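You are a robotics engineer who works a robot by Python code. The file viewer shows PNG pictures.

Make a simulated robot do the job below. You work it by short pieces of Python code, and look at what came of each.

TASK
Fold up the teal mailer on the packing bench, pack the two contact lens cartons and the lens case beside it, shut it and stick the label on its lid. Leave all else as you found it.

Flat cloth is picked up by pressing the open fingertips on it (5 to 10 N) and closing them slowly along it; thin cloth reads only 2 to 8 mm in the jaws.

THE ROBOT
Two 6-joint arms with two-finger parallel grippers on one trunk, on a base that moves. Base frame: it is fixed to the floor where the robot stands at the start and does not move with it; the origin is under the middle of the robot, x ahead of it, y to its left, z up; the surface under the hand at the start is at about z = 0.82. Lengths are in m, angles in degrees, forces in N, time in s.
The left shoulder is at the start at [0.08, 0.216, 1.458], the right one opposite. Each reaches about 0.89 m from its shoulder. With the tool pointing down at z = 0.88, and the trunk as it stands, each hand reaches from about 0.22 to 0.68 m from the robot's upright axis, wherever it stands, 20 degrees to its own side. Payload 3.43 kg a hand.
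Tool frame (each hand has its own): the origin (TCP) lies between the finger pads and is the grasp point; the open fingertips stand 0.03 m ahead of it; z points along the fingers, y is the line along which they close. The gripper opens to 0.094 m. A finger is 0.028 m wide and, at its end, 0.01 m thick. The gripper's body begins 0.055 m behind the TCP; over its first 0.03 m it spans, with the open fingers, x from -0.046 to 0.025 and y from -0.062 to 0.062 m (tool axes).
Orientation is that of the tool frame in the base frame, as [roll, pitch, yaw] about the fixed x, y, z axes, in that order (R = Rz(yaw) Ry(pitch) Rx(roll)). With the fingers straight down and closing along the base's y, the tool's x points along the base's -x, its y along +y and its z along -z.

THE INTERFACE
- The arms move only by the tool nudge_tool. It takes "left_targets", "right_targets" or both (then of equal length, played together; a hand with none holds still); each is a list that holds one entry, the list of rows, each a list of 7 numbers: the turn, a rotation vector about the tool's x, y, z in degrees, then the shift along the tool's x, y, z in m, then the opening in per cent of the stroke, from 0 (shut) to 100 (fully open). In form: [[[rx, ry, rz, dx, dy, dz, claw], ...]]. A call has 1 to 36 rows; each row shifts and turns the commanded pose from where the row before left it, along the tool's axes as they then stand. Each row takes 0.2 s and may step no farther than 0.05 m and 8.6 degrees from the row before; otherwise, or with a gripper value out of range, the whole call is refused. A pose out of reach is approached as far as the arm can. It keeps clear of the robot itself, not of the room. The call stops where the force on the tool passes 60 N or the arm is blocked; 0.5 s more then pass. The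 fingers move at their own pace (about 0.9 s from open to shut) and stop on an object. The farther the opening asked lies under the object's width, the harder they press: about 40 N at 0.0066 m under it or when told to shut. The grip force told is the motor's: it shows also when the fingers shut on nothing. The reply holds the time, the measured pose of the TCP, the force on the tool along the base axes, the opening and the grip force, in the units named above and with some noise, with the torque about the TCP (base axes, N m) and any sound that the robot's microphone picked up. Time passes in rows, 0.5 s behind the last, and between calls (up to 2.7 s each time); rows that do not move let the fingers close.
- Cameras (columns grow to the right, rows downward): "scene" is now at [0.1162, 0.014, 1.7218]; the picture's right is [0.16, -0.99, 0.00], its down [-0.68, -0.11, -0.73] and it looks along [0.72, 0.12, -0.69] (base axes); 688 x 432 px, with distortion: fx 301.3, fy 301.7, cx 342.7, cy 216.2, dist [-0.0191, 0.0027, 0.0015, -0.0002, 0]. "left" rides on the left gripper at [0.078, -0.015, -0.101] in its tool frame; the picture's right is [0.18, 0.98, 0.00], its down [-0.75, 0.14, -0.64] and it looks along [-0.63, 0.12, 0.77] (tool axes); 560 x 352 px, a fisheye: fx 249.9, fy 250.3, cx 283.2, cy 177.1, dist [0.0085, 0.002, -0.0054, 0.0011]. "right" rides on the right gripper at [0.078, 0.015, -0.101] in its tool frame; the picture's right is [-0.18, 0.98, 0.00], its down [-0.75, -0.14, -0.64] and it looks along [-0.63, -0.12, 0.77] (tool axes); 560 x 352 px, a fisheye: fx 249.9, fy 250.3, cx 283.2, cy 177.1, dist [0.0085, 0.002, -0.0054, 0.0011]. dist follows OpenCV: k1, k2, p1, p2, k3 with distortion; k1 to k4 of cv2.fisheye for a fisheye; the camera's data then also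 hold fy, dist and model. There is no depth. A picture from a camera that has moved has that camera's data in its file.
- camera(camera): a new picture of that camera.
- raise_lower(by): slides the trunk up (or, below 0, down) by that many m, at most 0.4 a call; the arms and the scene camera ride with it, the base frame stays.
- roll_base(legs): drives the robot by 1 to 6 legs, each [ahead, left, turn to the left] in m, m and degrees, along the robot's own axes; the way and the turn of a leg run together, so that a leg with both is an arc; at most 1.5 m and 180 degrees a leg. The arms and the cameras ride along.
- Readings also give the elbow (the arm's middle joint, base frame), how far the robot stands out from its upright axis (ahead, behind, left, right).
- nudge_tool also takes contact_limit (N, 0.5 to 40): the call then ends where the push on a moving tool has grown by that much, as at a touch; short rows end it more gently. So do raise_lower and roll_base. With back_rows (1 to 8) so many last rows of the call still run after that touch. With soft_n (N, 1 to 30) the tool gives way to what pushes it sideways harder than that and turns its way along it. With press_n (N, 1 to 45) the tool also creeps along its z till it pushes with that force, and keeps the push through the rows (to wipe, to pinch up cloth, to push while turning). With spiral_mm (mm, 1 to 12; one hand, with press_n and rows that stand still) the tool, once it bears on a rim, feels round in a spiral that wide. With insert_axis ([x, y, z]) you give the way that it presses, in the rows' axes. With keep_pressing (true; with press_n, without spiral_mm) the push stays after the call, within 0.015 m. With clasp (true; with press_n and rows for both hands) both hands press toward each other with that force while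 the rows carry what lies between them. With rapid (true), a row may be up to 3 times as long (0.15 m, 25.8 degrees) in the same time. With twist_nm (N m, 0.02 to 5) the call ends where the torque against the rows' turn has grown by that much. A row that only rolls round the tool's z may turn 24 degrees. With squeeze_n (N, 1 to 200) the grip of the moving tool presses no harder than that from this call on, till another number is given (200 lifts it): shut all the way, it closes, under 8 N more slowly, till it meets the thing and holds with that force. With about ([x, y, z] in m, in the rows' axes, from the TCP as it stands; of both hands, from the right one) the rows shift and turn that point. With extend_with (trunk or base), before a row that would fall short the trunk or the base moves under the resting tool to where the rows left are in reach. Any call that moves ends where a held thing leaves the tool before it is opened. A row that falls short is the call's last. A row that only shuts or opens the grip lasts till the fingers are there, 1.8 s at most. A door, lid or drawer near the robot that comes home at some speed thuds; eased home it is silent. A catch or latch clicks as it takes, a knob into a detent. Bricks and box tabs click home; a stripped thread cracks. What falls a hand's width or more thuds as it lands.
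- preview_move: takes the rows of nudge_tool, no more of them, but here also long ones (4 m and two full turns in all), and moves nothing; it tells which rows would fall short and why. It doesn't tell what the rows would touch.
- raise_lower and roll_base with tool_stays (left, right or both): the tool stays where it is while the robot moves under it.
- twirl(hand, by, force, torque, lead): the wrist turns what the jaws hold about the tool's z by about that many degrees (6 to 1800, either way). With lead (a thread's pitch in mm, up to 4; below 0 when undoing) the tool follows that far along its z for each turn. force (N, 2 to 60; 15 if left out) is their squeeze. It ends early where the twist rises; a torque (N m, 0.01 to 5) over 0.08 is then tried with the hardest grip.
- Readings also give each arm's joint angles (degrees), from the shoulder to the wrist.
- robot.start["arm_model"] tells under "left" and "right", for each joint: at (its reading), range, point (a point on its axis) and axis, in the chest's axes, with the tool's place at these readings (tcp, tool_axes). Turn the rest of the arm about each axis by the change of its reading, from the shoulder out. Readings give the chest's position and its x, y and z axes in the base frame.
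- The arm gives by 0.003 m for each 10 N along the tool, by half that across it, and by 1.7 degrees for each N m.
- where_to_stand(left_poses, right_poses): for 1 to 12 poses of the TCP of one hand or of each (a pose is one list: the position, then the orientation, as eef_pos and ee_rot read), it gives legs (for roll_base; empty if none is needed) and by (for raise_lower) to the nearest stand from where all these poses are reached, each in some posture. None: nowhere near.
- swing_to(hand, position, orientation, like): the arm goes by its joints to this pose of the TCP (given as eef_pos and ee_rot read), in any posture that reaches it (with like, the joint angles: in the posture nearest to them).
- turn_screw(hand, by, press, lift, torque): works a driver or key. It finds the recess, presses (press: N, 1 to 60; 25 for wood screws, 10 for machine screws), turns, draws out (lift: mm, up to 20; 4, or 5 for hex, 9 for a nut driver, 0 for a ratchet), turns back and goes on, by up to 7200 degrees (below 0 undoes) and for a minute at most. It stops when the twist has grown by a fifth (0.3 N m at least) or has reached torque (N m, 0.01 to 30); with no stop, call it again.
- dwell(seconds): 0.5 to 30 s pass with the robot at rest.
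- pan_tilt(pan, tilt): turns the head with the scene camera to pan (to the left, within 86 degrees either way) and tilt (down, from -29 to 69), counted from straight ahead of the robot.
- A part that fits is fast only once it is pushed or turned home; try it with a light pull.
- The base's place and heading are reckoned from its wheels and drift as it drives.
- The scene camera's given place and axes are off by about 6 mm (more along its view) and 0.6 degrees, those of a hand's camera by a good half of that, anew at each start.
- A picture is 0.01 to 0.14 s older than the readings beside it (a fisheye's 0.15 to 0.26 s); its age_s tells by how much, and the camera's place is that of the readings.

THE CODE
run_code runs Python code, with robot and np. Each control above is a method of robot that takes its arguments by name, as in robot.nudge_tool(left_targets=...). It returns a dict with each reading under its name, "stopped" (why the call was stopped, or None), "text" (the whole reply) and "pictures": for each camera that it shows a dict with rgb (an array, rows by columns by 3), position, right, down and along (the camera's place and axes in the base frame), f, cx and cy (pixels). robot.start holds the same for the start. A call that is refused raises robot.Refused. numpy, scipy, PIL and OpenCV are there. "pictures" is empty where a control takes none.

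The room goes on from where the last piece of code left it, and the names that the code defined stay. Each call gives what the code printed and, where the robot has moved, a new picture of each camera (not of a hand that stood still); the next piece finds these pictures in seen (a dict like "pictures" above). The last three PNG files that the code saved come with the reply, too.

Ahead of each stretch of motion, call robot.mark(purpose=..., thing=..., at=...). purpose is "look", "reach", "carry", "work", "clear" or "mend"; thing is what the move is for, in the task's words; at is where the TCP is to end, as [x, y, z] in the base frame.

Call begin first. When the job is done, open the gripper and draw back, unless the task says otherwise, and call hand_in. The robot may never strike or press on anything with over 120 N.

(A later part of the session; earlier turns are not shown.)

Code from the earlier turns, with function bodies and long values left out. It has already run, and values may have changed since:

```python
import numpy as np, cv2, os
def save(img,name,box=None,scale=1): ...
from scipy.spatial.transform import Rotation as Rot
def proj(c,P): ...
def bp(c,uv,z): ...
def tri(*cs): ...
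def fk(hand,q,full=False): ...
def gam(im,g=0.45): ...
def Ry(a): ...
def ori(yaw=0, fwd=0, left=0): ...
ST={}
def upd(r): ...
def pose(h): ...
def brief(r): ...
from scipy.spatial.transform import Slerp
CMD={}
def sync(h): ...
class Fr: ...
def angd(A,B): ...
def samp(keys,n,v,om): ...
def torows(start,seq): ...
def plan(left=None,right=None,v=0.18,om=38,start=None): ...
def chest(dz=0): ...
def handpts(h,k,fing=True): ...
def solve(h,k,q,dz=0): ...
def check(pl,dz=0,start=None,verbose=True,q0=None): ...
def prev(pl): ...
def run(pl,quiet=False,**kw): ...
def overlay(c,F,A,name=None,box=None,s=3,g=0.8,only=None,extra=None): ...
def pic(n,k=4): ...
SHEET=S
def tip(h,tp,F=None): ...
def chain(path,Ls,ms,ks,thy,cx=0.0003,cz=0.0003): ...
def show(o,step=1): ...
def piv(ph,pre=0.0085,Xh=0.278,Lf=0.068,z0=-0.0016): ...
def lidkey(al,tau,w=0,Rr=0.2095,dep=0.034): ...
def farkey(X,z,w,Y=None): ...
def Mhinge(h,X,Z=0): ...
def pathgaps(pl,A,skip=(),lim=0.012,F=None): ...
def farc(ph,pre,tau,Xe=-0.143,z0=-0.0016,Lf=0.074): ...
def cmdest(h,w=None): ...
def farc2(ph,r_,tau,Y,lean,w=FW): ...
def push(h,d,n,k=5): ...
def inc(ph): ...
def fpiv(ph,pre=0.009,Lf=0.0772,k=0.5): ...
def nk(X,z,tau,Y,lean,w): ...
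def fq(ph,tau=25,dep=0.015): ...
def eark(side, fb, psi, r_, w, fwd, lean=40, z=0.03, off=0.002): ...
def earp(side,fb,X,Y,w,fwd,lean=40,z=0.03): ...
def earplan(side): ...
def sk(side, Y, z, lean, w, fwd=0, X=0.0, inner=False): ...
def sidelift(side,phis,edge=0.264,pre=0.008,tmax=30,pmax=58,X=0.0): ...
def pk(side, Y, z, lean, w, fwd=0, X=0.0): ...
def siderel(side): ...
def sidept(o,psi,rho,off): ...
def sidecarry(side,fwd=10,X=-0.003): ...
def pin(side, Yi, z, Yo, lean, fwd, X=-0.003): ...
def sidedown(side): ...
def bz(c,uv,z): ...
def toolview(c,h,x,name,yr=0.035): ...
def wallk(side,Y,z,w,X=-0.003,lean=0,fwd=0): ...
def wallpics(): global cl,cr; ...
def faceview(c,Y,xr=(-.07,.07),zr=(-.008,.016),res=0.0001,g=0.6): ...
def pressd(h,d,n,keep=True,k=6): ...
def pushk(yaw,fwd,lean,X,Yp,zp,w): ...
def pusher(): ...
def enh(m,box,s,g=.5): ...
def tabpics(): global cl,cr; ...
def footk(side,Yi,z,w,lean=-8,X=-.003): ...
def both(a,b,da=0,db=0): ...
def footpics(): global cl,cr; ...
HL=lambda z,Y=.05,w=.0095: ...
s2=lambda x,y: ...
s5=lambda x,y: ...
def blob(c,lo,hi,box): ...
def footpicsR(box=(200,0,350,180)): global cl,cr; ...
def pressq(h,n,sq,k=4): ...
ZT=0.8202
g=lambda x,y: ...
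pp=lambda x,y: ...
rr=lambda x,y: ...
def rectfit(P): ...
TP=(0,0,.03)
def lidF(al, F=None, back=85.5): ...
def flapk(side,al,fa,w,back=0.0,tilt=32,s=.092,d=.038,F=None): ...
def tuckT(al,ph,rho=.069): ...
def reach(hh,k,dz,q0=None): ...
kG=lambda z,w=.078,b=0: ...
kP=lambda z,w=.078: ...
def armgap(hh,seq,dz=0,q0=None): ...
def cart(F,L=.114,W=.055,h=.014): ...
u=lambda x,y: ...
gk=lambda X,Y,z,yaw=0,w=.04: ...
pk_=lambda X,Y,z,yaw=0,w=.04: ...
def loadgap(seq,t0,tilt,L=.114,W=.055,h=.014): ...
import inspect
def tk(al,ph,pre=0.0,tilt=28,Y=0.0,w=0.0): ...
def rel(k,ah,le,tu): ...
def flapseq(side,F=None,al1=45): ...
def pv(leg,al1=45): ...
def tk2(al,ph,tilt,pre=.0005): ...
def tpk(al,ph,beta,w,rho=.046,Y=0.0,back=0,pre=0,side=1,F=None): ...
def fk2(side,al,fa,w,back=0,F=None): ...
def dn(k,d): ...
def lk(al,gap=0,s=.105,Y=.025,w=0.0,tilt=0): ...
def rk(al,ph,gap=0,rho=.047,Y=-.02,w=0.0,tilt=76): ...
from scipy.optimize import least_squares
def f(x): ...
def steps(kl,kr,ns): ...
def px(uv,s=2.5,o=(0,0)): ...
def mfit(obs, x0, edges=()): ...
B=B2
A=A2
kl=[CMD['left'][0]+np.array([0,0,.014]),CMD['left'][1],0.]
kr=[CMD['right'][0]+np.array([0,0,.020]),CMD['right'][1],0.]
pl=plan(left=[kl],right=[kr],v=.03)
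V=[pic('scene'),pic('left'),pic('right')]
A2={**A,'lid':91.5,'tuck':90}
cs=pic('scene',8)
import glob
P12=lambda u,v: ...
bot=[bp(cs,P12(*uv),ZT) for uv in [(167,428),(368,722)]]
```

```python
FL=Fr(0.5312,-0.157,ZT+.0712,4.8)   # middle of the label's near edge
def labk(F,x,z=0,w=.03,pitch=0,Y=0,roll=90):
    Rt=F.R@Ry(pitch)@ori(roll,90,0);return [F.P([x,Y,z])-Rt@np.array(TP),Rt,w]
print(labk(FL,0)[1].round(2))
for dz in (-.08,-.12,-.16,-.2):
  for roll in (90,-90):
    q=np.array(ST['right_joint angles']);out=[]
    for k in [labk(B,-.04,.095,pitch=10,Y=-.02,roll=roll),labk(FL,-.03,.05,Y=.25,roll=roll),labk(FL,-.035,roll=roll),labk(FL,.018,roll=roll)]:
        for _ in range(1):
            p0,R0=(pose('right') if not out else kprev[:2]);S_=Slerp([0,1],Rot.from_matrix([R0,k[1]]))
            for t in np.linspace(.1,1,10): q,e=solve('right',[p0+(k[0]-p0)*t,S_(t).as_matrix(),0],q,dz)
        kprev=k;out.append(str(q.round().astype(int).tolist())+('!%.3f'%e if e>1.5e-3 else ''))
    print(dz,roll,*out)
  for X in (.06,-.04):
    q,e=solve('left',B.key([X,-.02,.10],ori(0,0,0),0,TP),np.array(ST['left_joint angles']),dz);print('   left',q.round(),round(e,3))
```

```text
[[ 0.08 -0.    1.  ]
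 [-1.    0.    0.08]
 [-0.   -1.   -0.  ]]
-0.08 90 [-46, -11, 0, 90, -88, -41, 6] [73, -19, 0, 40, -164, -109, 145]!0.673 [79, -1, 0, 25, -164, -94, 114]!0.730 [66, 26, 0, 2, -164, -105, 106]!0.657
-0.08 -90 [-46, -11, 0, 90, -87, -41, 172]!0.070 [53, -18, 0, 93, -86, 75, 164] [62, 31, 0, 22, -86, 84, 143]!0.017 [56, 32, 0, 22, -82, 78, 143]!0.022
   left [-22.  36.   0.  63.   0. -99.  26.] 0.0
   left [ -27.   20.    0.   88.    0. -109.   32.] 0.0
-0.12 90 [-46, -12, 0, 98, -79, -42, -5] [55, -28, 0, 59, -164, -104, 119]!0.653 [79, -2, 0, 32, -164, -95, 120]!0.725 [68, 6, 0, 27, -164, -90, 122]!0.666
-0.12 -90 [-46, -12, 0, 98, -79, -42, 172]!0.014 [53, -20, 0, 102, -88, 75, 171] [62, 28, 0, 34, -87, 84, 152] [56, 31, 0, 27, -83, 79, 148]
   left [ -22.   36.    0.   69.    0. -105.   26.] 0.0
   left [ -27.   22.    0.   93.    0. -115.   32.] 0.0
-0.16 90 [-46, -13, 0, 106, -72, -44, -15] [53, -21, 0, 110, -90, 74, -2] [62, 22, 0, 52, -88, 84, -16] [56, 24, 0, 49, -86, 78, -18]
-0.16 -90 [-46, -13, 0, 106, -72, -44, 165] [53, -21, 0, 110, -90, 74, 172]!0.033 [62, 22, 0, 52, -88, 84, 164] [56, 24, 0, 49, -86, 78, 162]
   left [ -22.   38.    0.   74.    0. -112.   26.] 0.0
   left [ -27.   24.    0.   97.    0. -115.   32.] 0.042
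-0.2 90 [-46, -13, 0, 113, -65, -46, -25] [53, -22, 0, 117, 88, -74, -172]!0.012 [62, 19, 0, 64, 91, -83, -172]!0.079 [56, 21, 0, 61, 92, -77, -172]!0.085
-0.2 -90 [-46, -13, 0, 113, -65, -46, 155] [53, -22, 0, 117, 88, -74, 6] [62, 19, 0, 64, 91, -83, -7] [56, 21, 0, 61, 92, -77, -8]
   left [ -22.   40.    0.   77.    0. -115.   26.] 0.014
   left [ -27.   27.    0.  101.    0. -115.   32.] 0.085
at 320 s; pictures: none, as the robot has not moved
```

```python
DZ=-.13
def fkw(h,q,dz=0):
    o,C=chest(dz);p,R=fk(h,q)[:2];return o+C@p,C@R
def ikq(k,q,dz=DZ):
    q,e=solve('right',k,np.array(q,float),dz);print(q.round(1),round(e,4),'tip',(k[0]+k[1]@TP).round(3));return q
qa=ikq(labk(B,-.075,.115,pitch=4,Y=-.05),[-46,-12,0,100,-79,-42,-5])
for y in (.30,.25,.20,.15,.10,.05,0,-.08):
    F=Fr(.56,y,ZT,-3);ikq(labk(F,0,.115),[0,-20,0,110,-88,(.25-y)*400,0])
qb=ikq(labk(FL,-.03,.0),[62,26,0,40,-88,84,-25])
```

```text
[-47.  -20.    0.  105.5 -89.  -42.6   2.3] 0.0001 tip [0.593 0.339 0.937]
[ -30.2  -29.2    0.   107.9 -123.2  -20.1   34.8] 0.0 tip [0.56  0.3   0.935]
[-12.  -29.8   0.  108.2  -7.7  11.7 -82.5] 0.0001 tip [0.56  0.25  0.935]
[  5.4 -28.1   0.  107.3 -61.3  21.6 -30.5] 0.0001 tip [0.56  0.2   0.935]
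[ 19.4 -24.4   0.  105.2 -76.   34.1 -16.7] 0.0 tip [0.56  0.15  0.935]
[ 29.8 -19.4   0.  101.8 -82.   43.8 -11. ] 0.0001 tip [0.56  0.1   0.935]
[ 37.4 -13.5   0.   97.2 -84.9  51.1  -8.1] 0.0 tip [0.56  0.05  0.935]
[ 42.9  -7.    0.   91.3 -86.2  56.6  -6.9] 0.0 tip [0.56  0.    0.935]
[ 49.1   4.4   0.   78.8 -86.5  62.8  -7.7] 0.0 tip [ 0.56  -0.08   0.935]
[ 61.5  25.8   0.   39.4 -87.   83.4 -24.9] 0.0 tip [ 0.501 -0.16   0.891]
at 320 s; pictures: none, as the robot has not moved
```

```python
qs=np.array([-10,-22,0,112,-88,0,0.])
p,R=fkw('right',qs,DZ);print(p+R@TP,R.round(2))
qm=ikq(labk(Fr(.555,.03,ZT,2),0,.135),[37,-13,0,97,-85,51,-8])
def jpath(qs_,ns,w,dz):
    out=[]
    for a,b,n in zip(qs_,qs_[1:],ns):
        for t in np.arange(1,n+1)/n:
            p,R=fkw('right',a+(b-a)*t,dz);out.append([p,R,w])
    return out
J=jpath([qa,qs,qm],[5,7],.03,DZ)
for k in J: print((k[0]+k[1]@TP).round(3),k[1][:,2].round(2),k[1][:,0].round(2),round(handpts('right',k)[:,2].min()-ZT,3))
```

```text
[0.6186 0.2234 0.9813] [[-0.11  0.    0.99]
 [-0.99  0.03 -0.11]
 [-0.03 -1.    0.  ]]
[ 42.8  -9.3   0.   97.1 -88.8  61.4  -2.5] 0.0 tip [0.555 0.03  0.955]
[0.606 0.317 0.944] [ 0.98 -0.19 -0.06] [-0.19 -0.98 -0.01] 0.078
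[0.615 0.294 0.952] [ 0.98 -0.17 -0.05] [-0.17 -0.98 -0.03] 0.085
[0.62  0.27  0.961] [ 0.99 -0.15 -0.04] [-0.15 -0.99 -0.03] 0.092
[0.621 0.247 0.971] [ 0.99 -0.13 -0.02] [-0.13 -0.99 -0.04] 0.1
[0.619 0.223 0.981] [ 0.99 -0.11  0.  ] [-0.11 -0.99 -0.03] 0.109
[0.625 0.198 0.976] [ 1.   -0.09 -0.  ] [-0.09 -1.   -0.03] 0.105
[0.626 0.17  0.972] [ 1.   -0.07 -0.  ] [-0.07 -1.   -0.02] 0.1
[0.623 0.141 0.967] [ 1.   -0.05 -0.  ] [-0.05 -1.   -0.01] 0.096
[0.614 0.112 0.964] [ 1.   -0.03 -0.  ] [-0.03 -1.   -0.01] 0.092
[0.6   0.083 0.96 ] [ 1.   -0.01 -0.  ] [-0.01 -1.   -0.01] 0.089
[0.58  0.056 0.957] [ 1.    0.01 -0.  ] [ 0.01 -1.   -0.  ] 0.086
[0.555 0.03  0.955] [1.   0.03 0.  ] [ 0.03 -1.    0.  ] 0.084
at 320 s; pictures: none, as the robot has not moved
```

```python
kb=labk(FL,-.03,0,.03)
robot.mark(purpose='reach',thing='label',at=[float(x) for x in labk(FL,.018)[0]])
r=upd(robot.raise_lower(by=DZ,tool_stays='both'));brief(r)
for h in CMD: print(h,(pose(h)[0]-CMD[h][0]).round(4))
sync('left');sync('right')
ka=labk(B,-.075,.115,w=.015,pitch=4,Y=-.05)
p1=plan(right=[ka])['right']
p1=samp([CMD['right'],ka],12,.18,38) if len(p1)<3 else p1
J=jpath([qa,qs,qm],[5,7],.03,0)
p3=plan(right=[labk(Fr(.505,-.07,ZT,4),0,.095),kb],start={'right':J[-1]})['right']
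kL=B.key([.07,.0,.125],ori(0,0,0),0.,TP)
L=plan(left=[kL],v=.08)['left']
pl=both(L,p1+J+p3);check(pl);pathgaps(pl,{**A,'lid':93,'tuck':90},lim=.03);prev(pl)
```

```text
t 322.6 stopped: None
  left [0.7288, 0.3613, 0.9461] [179.7, -0.1, 168.1] F [-0.4, -0.4, -0.5] T [0.01, -0.01, 0.02] w 0.0 30.7 q [-20.5, 33.9, 0.0, 73.9, -0.3, -108.0, 25.0]
  right [0.6102, 0.3843, 0.9416] [180.0, 61.9, 167.9] F [0.5, 0.7, -0.7] T [0.0, 0.0, -0.02] w 0.0 27.7 q [-45.7, -8.5, 0.0, 110.9, -43.9, -56.8, 50.2]
  chest z 1.3688
left [-0.0016  0.0003  0.0017]
right [ 0.0006 -0.0005  0.0014]
rows 33 hand gap (np.float64(0.044), 0) body z {'left': (np.float64(0.191), 0), 'right': (np.float64(0.02), 32)} unreach [] dq {'left': 1, 'right': 13} q end {'left': array([ -20.,   38.,    0.,   73.,    0., -111.,   24.]), 'right': array([ 62.,  26.,   0.,  39., -87.,  84., -25.])}
  gaps left {'back': (0.028, 0), 'lid': (0.028, 0)}
  gaps right {'front': (0.018, 7), 'lid': (0.018, 3), 'tuck': (0.018, 5), 'dR': (0.028, 14), 'sR': (0.024, 15), 'iR': (0.024, 15), 'feR': (0.03, 15), 'oR': (0.024, 15)}
every row is in reach
at 323 s; pictures: scene
```

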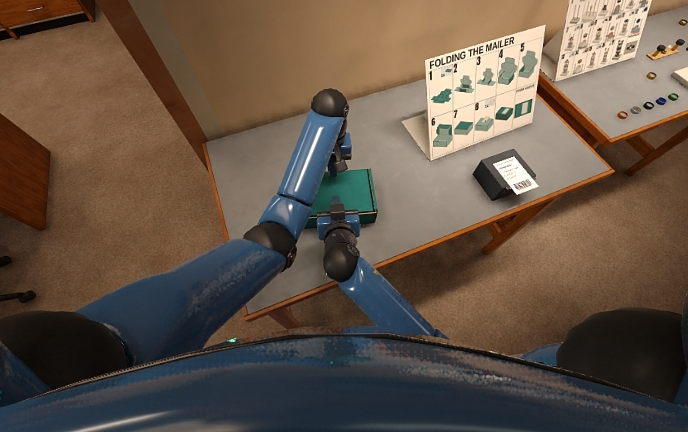

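```python
ka=labk(B,-.085,.128,w=.015,pitch=4,Y=-.05)
qa=ikq(ka,qa,0)
J=jpath([qa,qs,qm],[5,7],.03,0)
keysR=[ka]+J+[labk(Fr(.505,-.07,ZT,4),0,.095),kb]
R_=plan(right=keysR,v=.17,om=40)['right']
pl=both(L,R_);check(pl);pathgaps(pl,{**A,'lid':93,'tuck':90},lim=.03)
t=robot.preview_move(**{h+'_targets':[torows(CMD[h],s)] for h,s in pl.items()})['text'];print(t)
if t.startswith('every'):
    r=run(pl)
    cr=pic('right');cs=pic('scene')
    save(cr['rgb'],'/tmp/r.png',None,2.5)
```

```text
[-48.8 -21.6   0.  108.8 -87.1 -44.5  -0.2] 0.0 tip [0.583 0.341 0.95 ]
rows 30 hand gap (np.float64(0.044), 0) body z {'left': (np.float64(0.191), 0), 'right': (np.float64(0.02), 29)} unreach [] dq {'left': 1, 'right': 13} q end {'left': array([ -20.,   38.,    0.,   73.,    0., -111.,   24.]), 'right': array([ 62.,  26.,   0.,  39., -87.,  84., -25.])}
  gaps left {'back': (0.028, 0), 'lid': (0.028, 0)}
  gaps right {'front': (0.023, 3), 'lid': (0.02, 0), 'tuck': (0.022, 2)}
every row is in reach
t 326.9 stopped: None
  left [0.7459, 0.3547, 0.9749] [180.0, -0.2, 167.8] F [0.3, -0.1, -0.3] T [0.03, 0.0, 0.0] w 0.0 31.2 q [-19.8, 37.9, 0.0, 72.3, 0.1, -110.3, 24.0]
  right [0.5899, 0.2304, 0.9762] [-90.6, 2.2, -96.4] F [0.6, -1.0, 0.3] T [-0.01, 0.02, 0.02] w 0.03 0.0 q [-10.5, -21.8, 0.0, 111.2, -99.1, -0.4, 11.2]
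  >> right hand out of reach, approached as far as the arm can: row 17 (row 17: the arm can't take that pose from this posture; short by 0.022 m and 1.0 degrees)
  >> left joints allow a turn about the tool's z of: [190.0, -140.0]
  >> right joints allow a turn about the tool's z of: [230.0, -240.0]
  chest z 1.3688
  err left [ 0.0004 -0.0022 -0.0018] 0.2
  err right [0.1185 0.3924 0.0848] 11.42
at 327 s; pictures: scene, right, left, r.png
```

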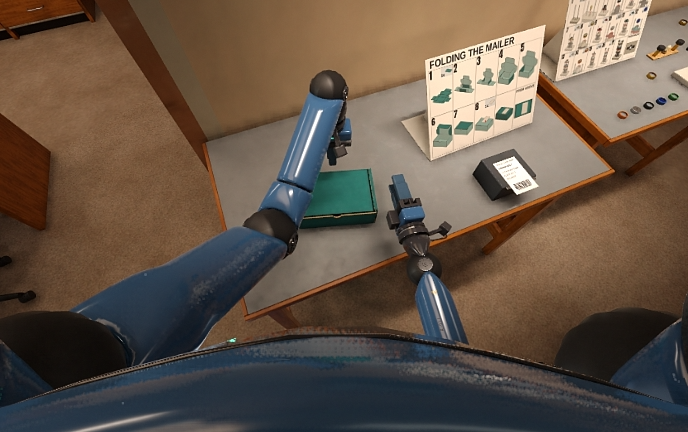

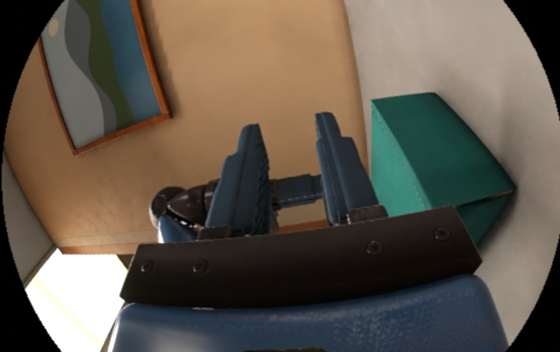

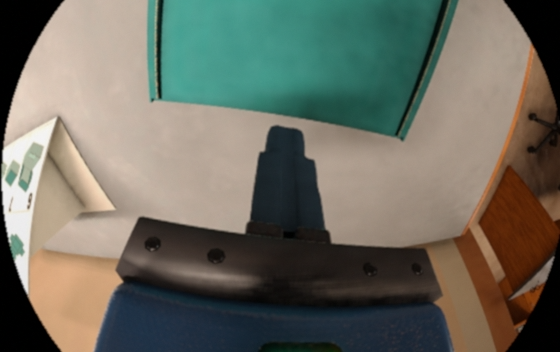

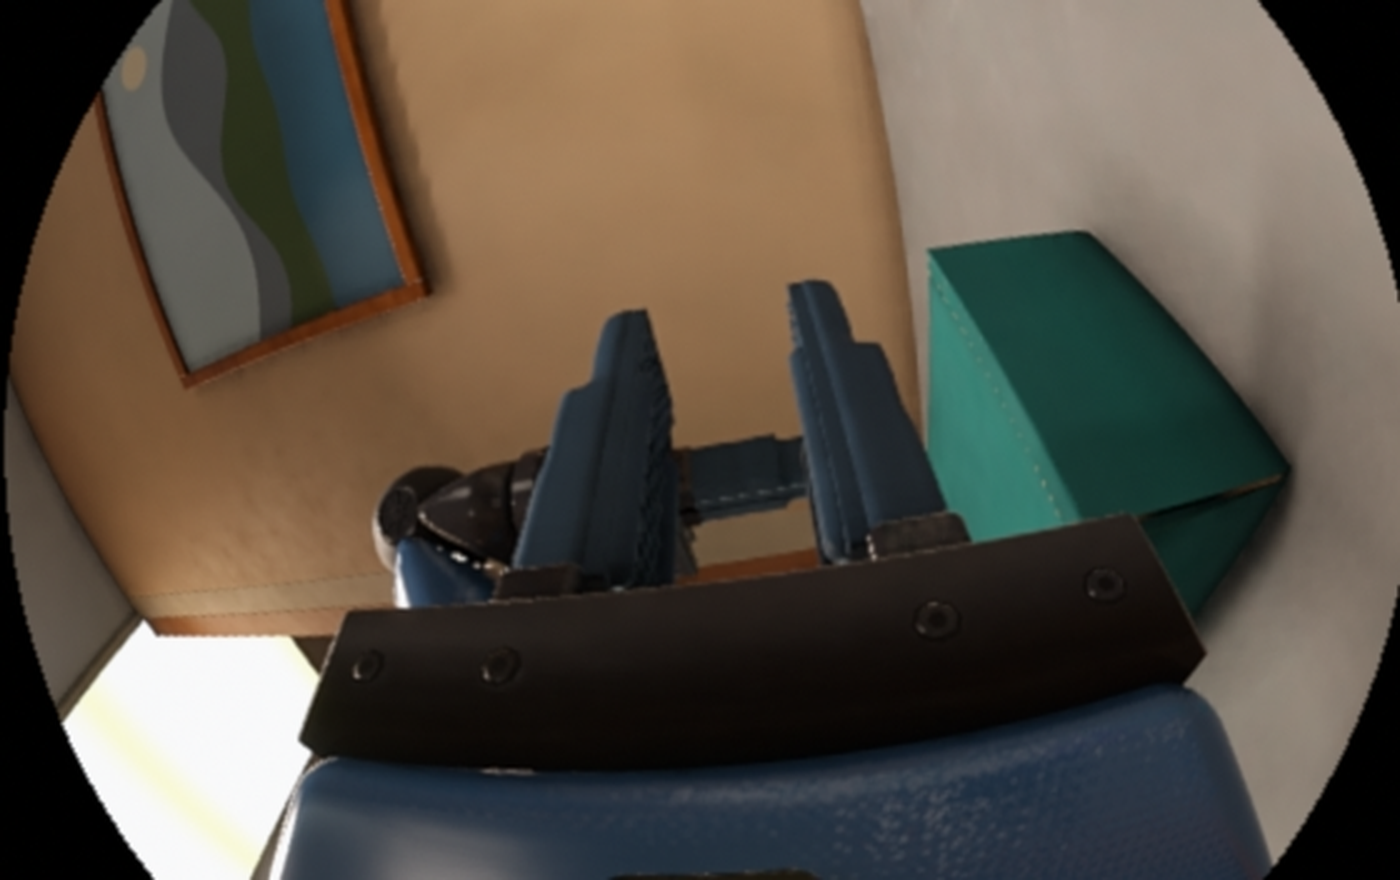

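```python
sync('right');CMD['right'][2]=.03
q0=np.array(ST['right_joint angles'])
for k in (labk(Fr(.50,-.06,ZT,4),0,.11),labk(FL,-.04,.025)):
    q1=ikq(k,[50,0,0,80,-87,70,-10],0)
    for kk in jpath([q0,q1],[8],.03,0): print('   ',(kk[0]+kk[1]@TP).round(3),kk[1][:,2].round(2),round(handpts('right',kk)[:,2].min()-ZT,3))
```

```text
[ 58.5   2.6   0.   79.8 -88.5  79.1  -7.7] 0.0001 tip [ 0.5  -0.06  0.93]
    [0.632 0.194 0.957] [ 0.99 -0.09 -0.05] 0.09
    [0.638 0.159 0.942] [ 0.99 -0.07 -0.08] 0.077
    [0.636 0.121 0.931] [ 0.99 -0.04 -0.09] 0.067
    [0.626 0.082 0.923] [ 1.   -0.02 -0.1 ] 0.06
    [0.607 0.043 0.919] [ 1.    0.01 -0.09] 0.055
    [0.58  0.005 0.92 ] [ 1.    0.03 -0.07] 0.054
    [ 0.544 -0.03   0.923] [ 1.    0.05 -0.04] 0.055
    [ 0.5  -0.06  0.93] [ 1.    0.07 -0.  ] 0.059
[ 62.8  22.2   0.   50.3 -88.2  84.4 -17.6] 0.0 tip [ 0.491 -0.16   0.916]
    [0.645 0.189 0.942] [ 0.99 -0.09 -0.07] 0.077
    [0.661 0.144 0.915] [ 0.99 -0.06 -0.12] 0.054
    [0.665 0.094 0.895] [ 0.99 -0.03 -0.15] 0.036
    [0.658 0.04  0.883] [ 0.99 -0.   -0.16] 0.025
    [ 0.637 -0.015  0.879] [ 0.99  0.03 -0.15] 0.021
    [ 0.602 -0.069  0.884] [ 0.99  0.05 -0.12] 0.022
    [ 0.553 -0.118  0.896] [ 1.    0.07 -0.07] 0.031
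    [ 0.491 -0.16   0.916] [1.   0.08 0.  ] 0.045
at 327 s; pictures: none, as the robot has not moved
```

```python
k=labk(Fr(.50,-.06,ZT,4),0,.11)
def eul(R): return [float(v) for v in Rot.from_matrix(R).as_euler('xyz',degrees=True)]
r=upd(robot.swing_to(hand='right',position=[float(v) for v in k[0]],orientation=eul(k[1]),like=[58.5,2.6,0,79.8,-88.5,79.1,-7.7]));brief(r)
sync('right');CMD['right'][2]=.03
if angd(CMD['right'][1],k[1])<2 and np.linalg.norm(CMD['right'][0]-k[0])<.006:
    pl=plan(right=[labk(FL,-.034,.008,Y=.03),labk(FL,-.022,0)],v=.15);check(pl);r=run(pl)
    cr=pic('right');cs=pic('scene');save(cr['rgb'],'/tmp/r.png',None,2.5)
```

```text
t 330.1 stopped: None
  left [0.7459, 0.3546, 0.9749] [180.0, -0.2, 167.8] F [-0.3, -0.2, -0.2] T [-0.01, 0.02, 0.04] w 0.0 31.6 q [-19.8, 37.9, 0.0, 72.3, 0.1, -110.3, 24.0]
  right [0.4703, -0.061, 0.9296] [-90.0, -0.1, -86.0] F [0.4, -1.0, -0.7] T [-0.01, 0.02, 0.02] w 0.03 0.0 q [58.4, 2.6, 0.0, 79.9, -88.5, 78.9, -7.8]
  chest z 1.3688
rows 5 hand gap (np.float64(0.347), 0) body z {'right': (np.float64(0.02), 4)} unreach [] dq {'right': 11} q end {'right': array([ 61.,  26.,   0.,  39., -87.,  83., -25.])}
t 331.5 stopped: None
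  left [0.7459, 0.3544, 0.9747] [180.0, -0.2, 167.8] F [-0.5, -0.4, -0.3] T [-0.02, 0.02, 0.02] w 0.0 31.2 q [-19.8, 37.9, 0.0, 72.3, 0.1, -110.3, 24.0]
  right [0.4787, -0.1628, 0.8907] [-90.1, 0.0, -84.9] F [0.8, 0.2, -0.8] T [0.0, 0.0, -0.01] w 0.03 0.0 q [60.6, 27.0, 0.0, 37.3, -86.6, 83.0, -25.8]
  >> right joints allow a turn about the tool's z of: [190.0, -140.0]
  chest z 1.3688
  err right [-0.0007 -0.0014 -0.0007] 0.32
at 331 s; pictures: scene, right, r.png
```

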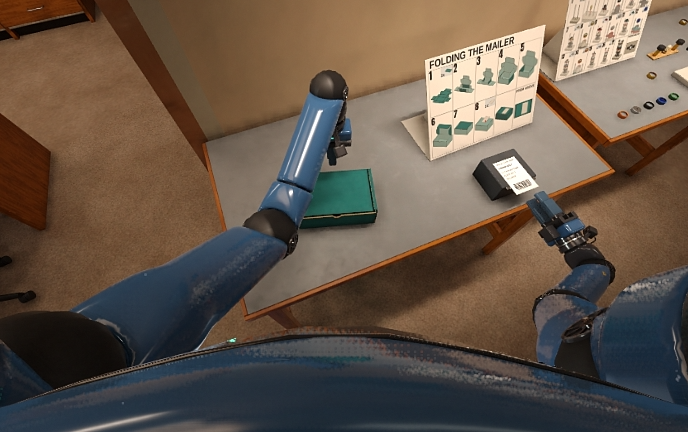

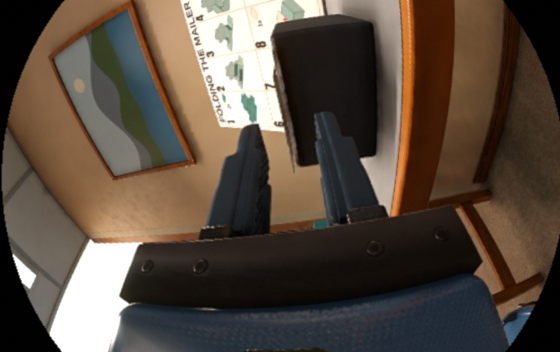

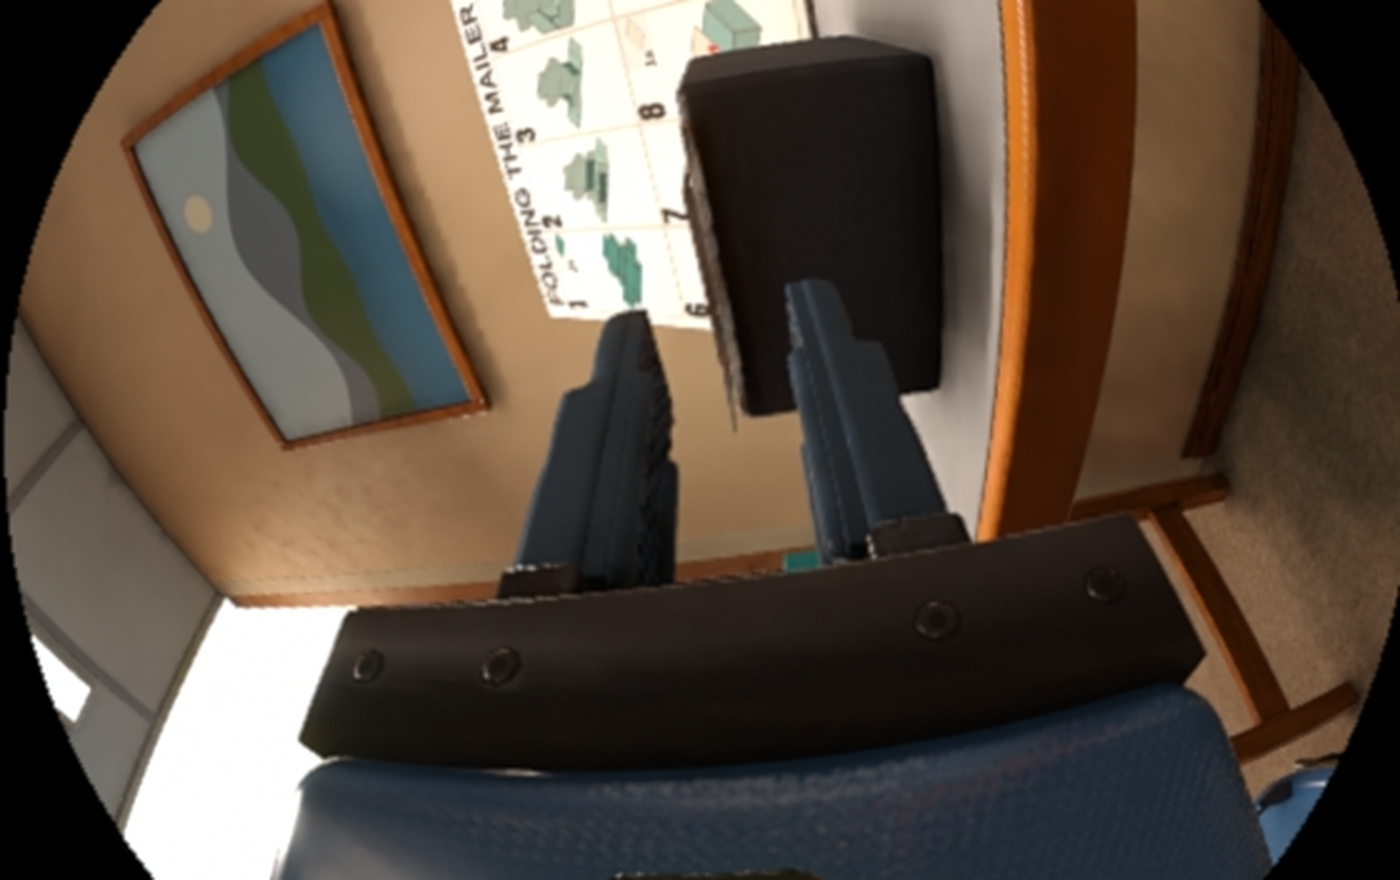

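```python
cr=pic('right',8);cs=pic('scene',8)
Lp=FL.P(np.array([[0,-.038,0],[0,.038,0],[.115,.038,0],[.115,-.038,0]]))
Dp=FL.P(np.array([[.034,-.059,0],[.034,.059,0],[.034,.059,-.0712],[.034,-.059,-.0712]]))
overlay(cr,B,None,'/tmp/r.png',box=(240,0,400,190),s=6,g=.5,extra=[Lp,Dp])
save(gam(cr['rgb'],.5),'/tmp/r2.png',(255,20,325,185),7)
overlay(cs,B,None,'/tmp/s.png',box=(465,140,575,230),s=10,extra=[Lp,Dp]);
```

```text
at 331 s; pictures: r.png, r2.png, s.png
```

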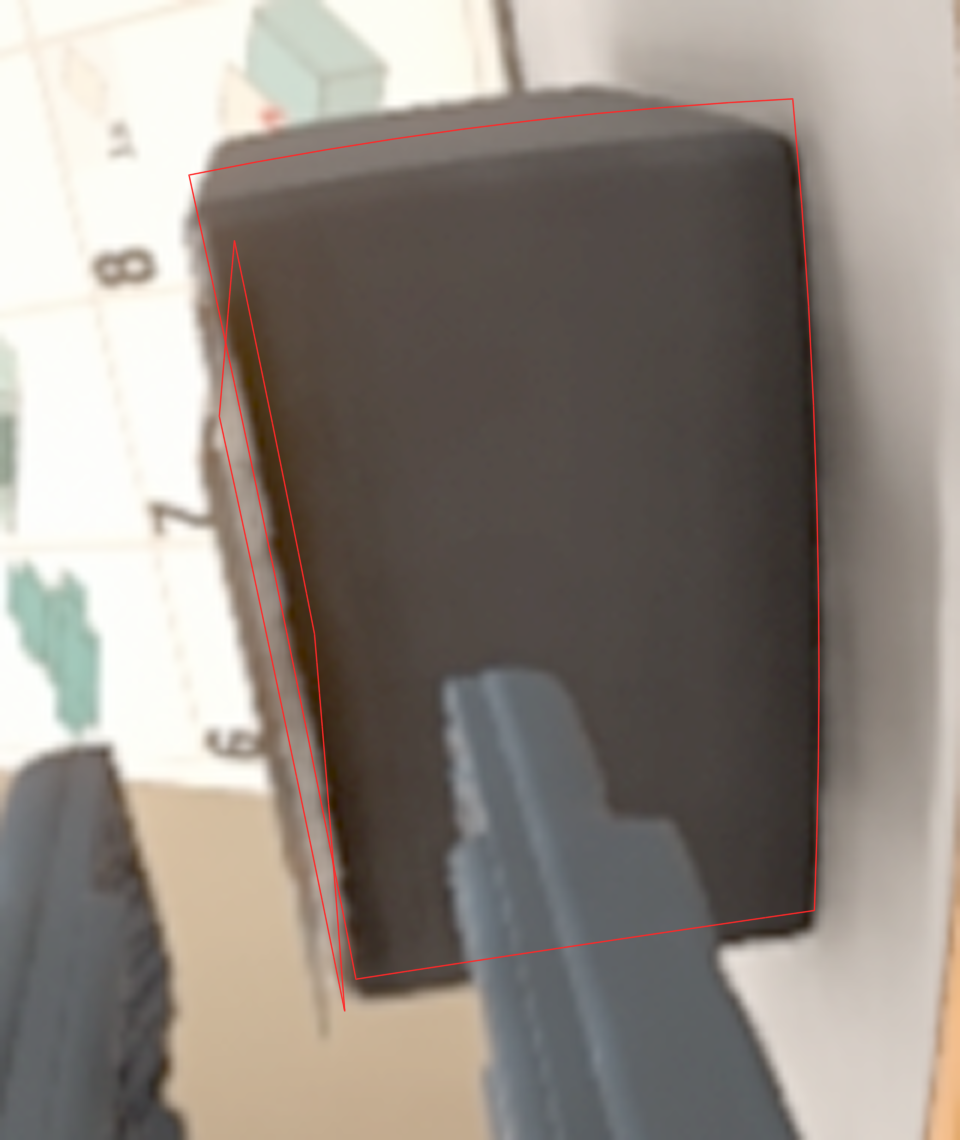

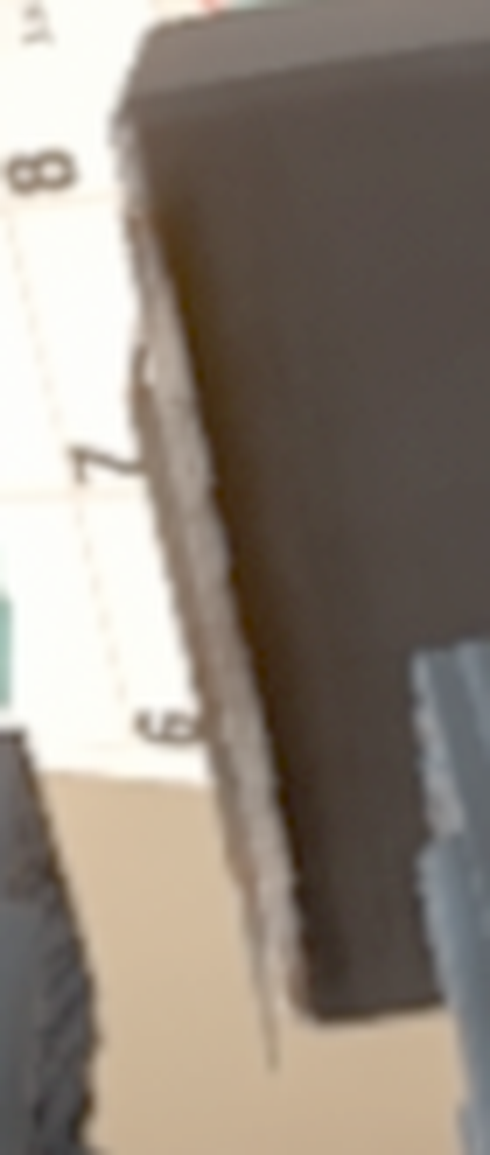

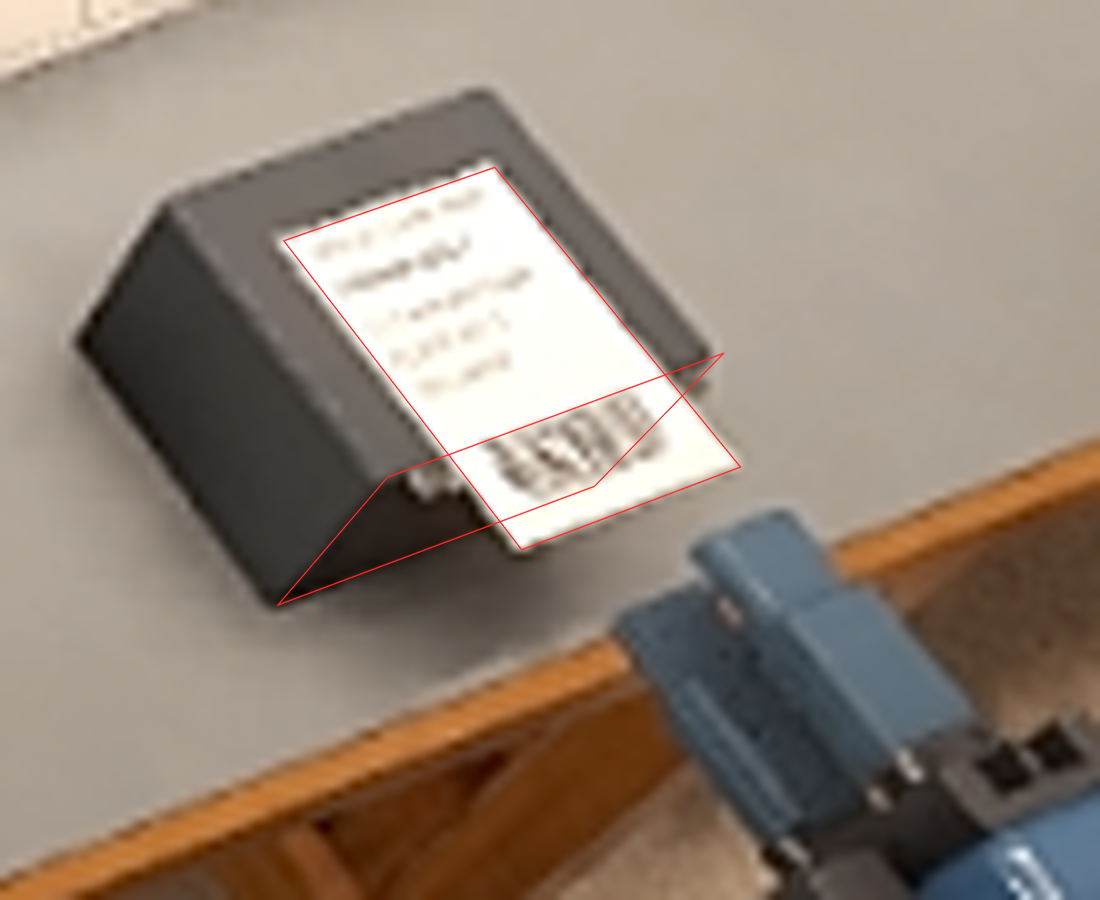

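```python
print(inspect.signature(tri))
for ur,us in [((325,1038),(522,552)),((204,438),(741,468))]:
    a=px(ur,6,(240,0));b=px(us,10,(465,140))
    f=lambda p:np.r_[np.ravel(proj(cr,p[None]))-a,(np.ravel(proj(cs,p[None]))-b)]
    s=least_squares(f,FL.P([0,0,0]),x_scale=.001);print(FL.inv(s.x),s.fun.round(1))
# the hand camera's view of its own fingers
p,R=pose('right')
for y in(-.015,.015): print(((np.ravel(proj(cr,(p+R@np.array([.014,y,.03]))[None]))-[240,0]+.5)*6).round())
print(tip('right',TP,FL))
```

```text
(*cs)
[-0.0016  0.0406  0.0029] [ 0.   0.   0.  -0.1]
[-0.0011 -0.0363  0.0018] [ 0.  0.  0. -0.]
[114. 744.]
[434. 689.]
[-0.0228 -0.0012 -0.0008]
at 331 s; pictures: none, as the robot has not moved
```

```python
FL=Fr(*FL.P([-.0014,.002,.0023]),4.8)
pl=plan(right=[labk(FL,-.004,.0005,.024,Y=.001),labk(FL,.0175,.0005,.016,Y=.001)],v=.06);check(pl)
k=pl['right'][-1];pl['right']+=[[k[0],k[1],0.]]
robot.mark(purpose='reach',thing='label',at=[float(x) for x in k[0]])
r=run(pl)
cr=pic('right');cs=pic('scene')
print(tip('right',TP,FL))
save(gam(cr['rgb'],.6),'/tmp/r.png',(200,0,400,200),5);save(cs['rgb'],'/tmp/s.png',(465,140,575,230),9)
```

```text
rows 5 hand gap (np.float64(0.411), 4) body z {'right': (np.float64(0.021), 0)} unreach [] dq {'right': 1} q end {'right': array([ 56.,  27.,   0.,  38., -85.,  78., -26.])}
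t 333.4 stopped: None
  left [0.7456, 0.3551, 0.9751] [180.0, -0.2, 167.8] F [0.1, -0.2, 0.2] T [0.0, -0.01, -0.01] w 0.0 31.2 q [-19.8, 37.9, 0.0, 72.3, 0.1, -110.3, 24.0]
  right [0.5166, -0.1563, 0.8955] [-89.9, 0.1, -85.4] F [0.3, 0.8, 4.0] T [0.02, -0.04, 0.03] w 0.0001 33.6 q [55.9, 27.2, 0.0, 37.6, -84.3, 78.3, -25.8]
  >> right joints allow a turn about the tool's z of: [190.0, -140.0]
  chest z 1.3689
  err right [-0.0005 -0.0011  0.0013] 0.25
[ 0.0169 -0.0002  0.0019]
at 333 s; pictures: scene, right, r.png, s.png
```

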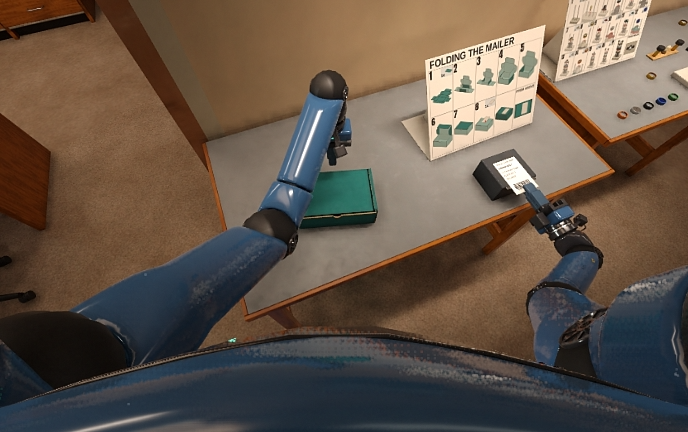

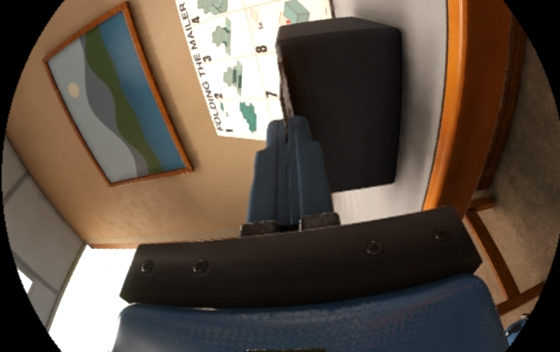

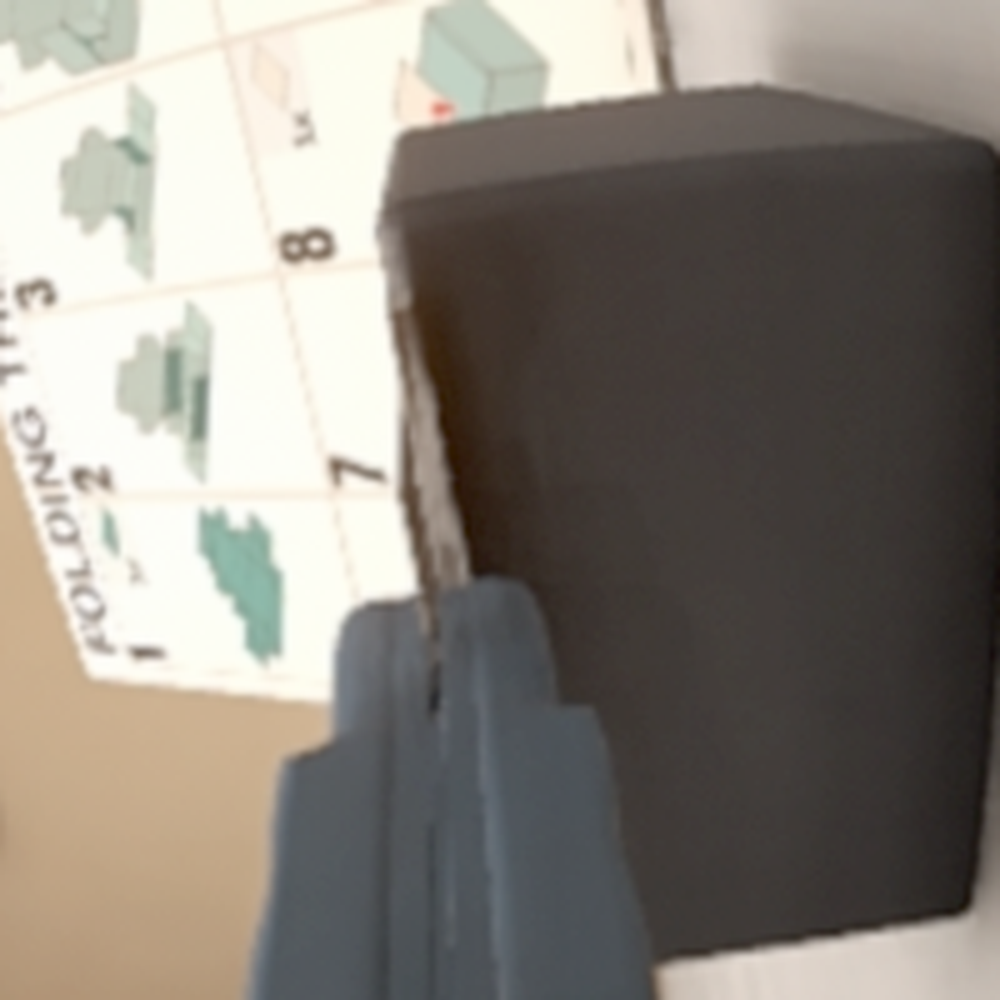

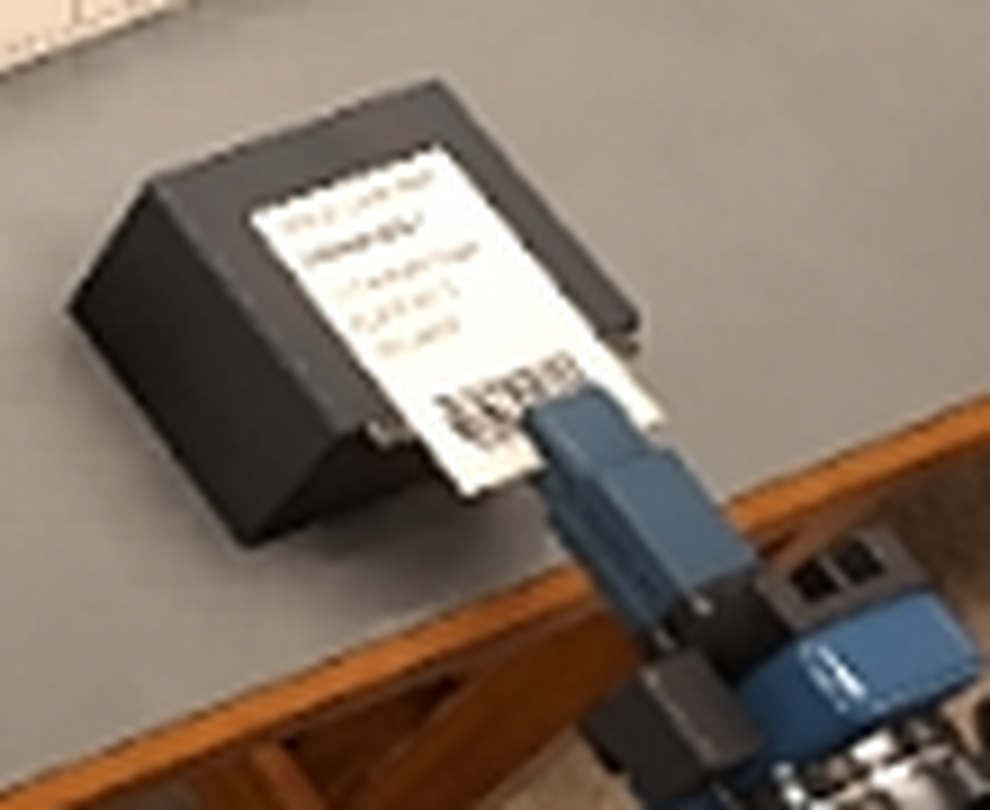

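```python
k=labk(FL,.008,.022,0.,Y=.001,pitch=3)
robot.mark(purpose='work',thing='label (peel it off)',at=[float(x) for x in k[0]])
pl=plan(right=[k],v=.022);r=run(pl,contact_limit=16)
cr=pic('right');cs=pic('scene')
print(tip('right',TP,FL))
save(gam(cr['rgb'],.6),'/tmp/r.png',(200,0,400,200),5);save(cs['rgb'],'/tmp/s.png',(465,140,575,230),9)
```

```text
t 335.3 stopped: None
  left [0.7459, 0.3547, 0.9749] [180.0, -0.2, 167.8] F [-0.7, -0.6, -0.4] T [-0.01, -0.01, 0.0] w 0.0 30.9 q [-19.8, 37.9, 0.0, 72.3, 0.1, -110.3, 24.0]
  right [0.5079, -0.1571, 0.9169] [-93.0, 0.1, -85.1] F [-0.5, -0.7, 0.6] T [0.01, 0.01, 0.02] w 0.0001 33.5 q [57.0, 22.4, 0.0, 52.3, -89.9, 78.1, -15.0]
  >> right joints allow a turn about the tool's z of: [180.0, -150.0]
  chest z 1.3688
  err right [ 0.0002 -0.0011 -0.0004] 0.14
[ 0.0081 -0.0001  0.0216]
at 335 s; pictures: scene, right, r.png, s.png
```

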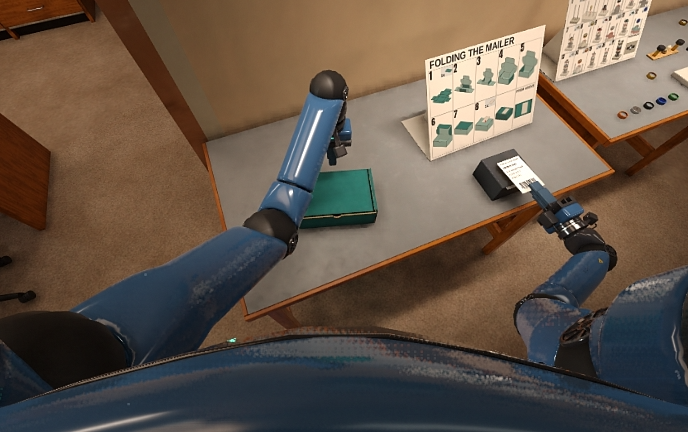

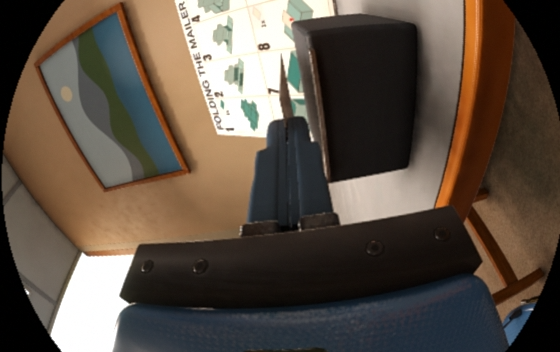

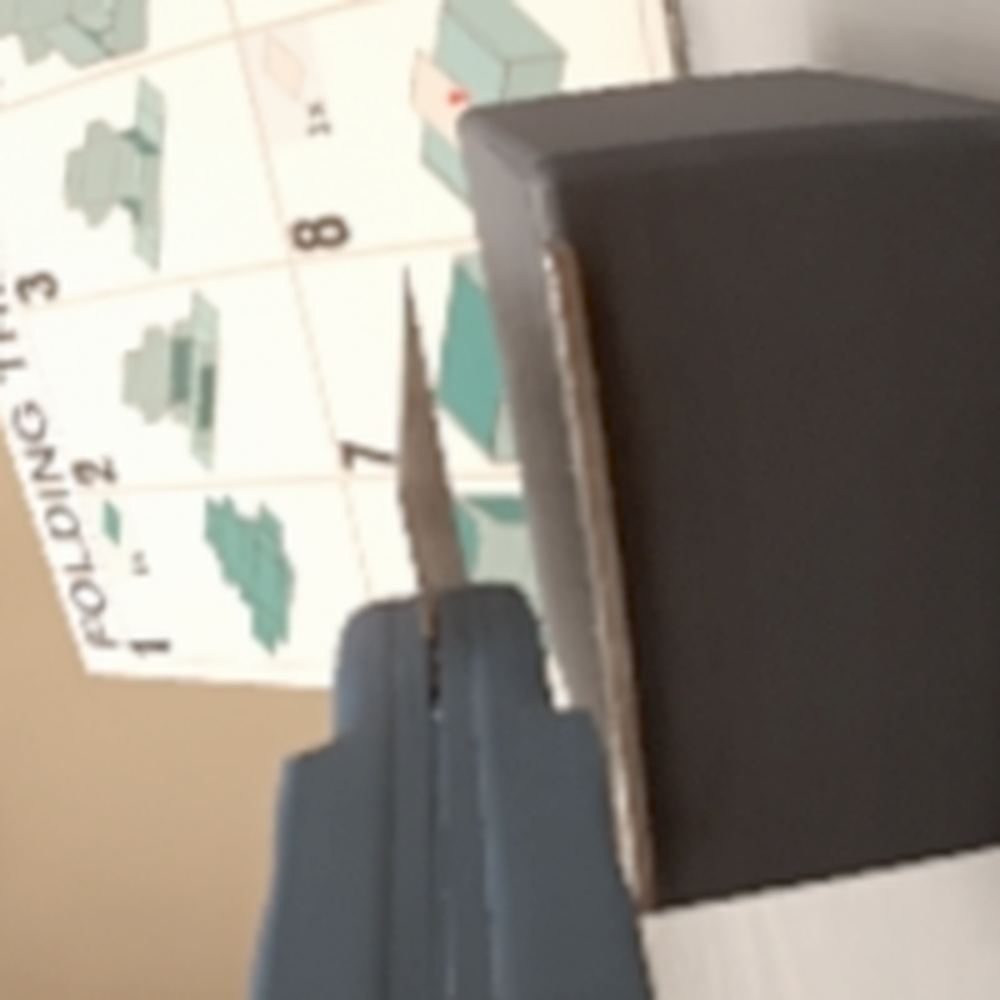

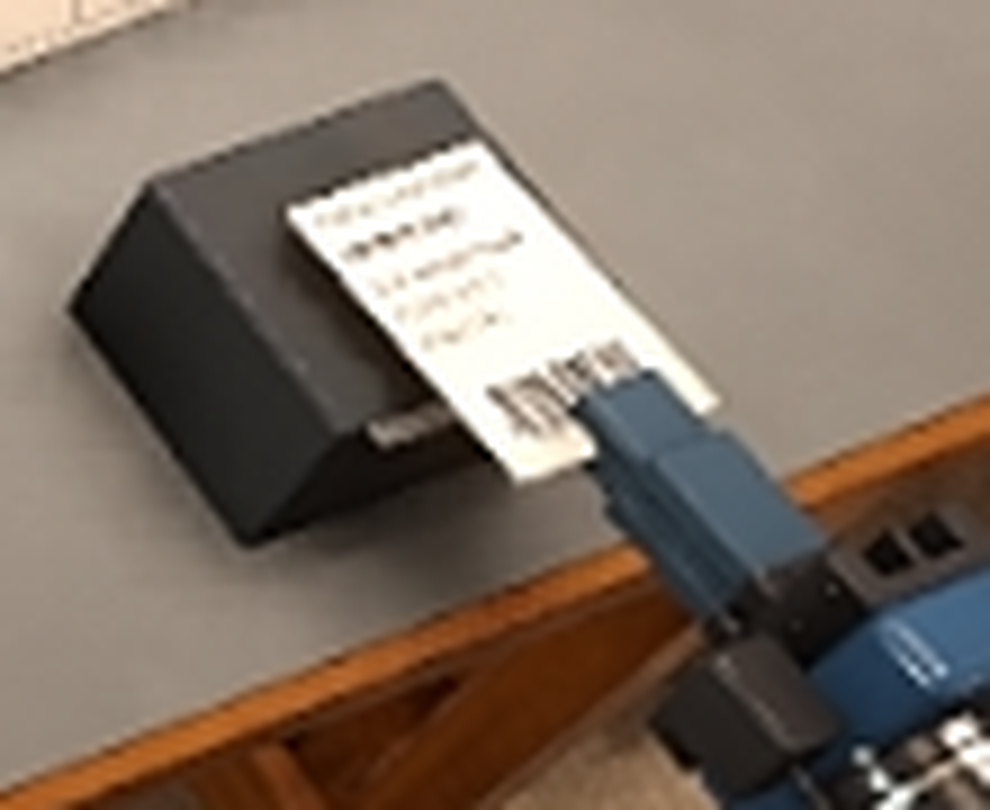

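```python
cs=pic('scene',12);cr=pic('right',6)
save(cs['rgb'],'/tmp/a.png',(485,90,540,135),18)
save(SHEET['rgb'],'/tmp/b.png',(520,115,600,170),14)
p,R=pose('right')
Lt=np.array([[.038,0,.013],[-.038,0,.013],[-.038,0,.128],[.038,0,.128]])
overlay(cs,B,None,'/tmp/s.png',box=(465,140,575,230),s=10,extra=[p+Lt@R.T])
print([((np.ravel(proj(cr,(p+R@q)[None]))-[200,0]+.5)*5).round() for q in Lt])
```

```text
[array([386., 440.]), array([ 512., 1029.]), array([476., 602.]), array([400., 226.])]
at 335 s; pictures: a.png, b.png, s.png
```

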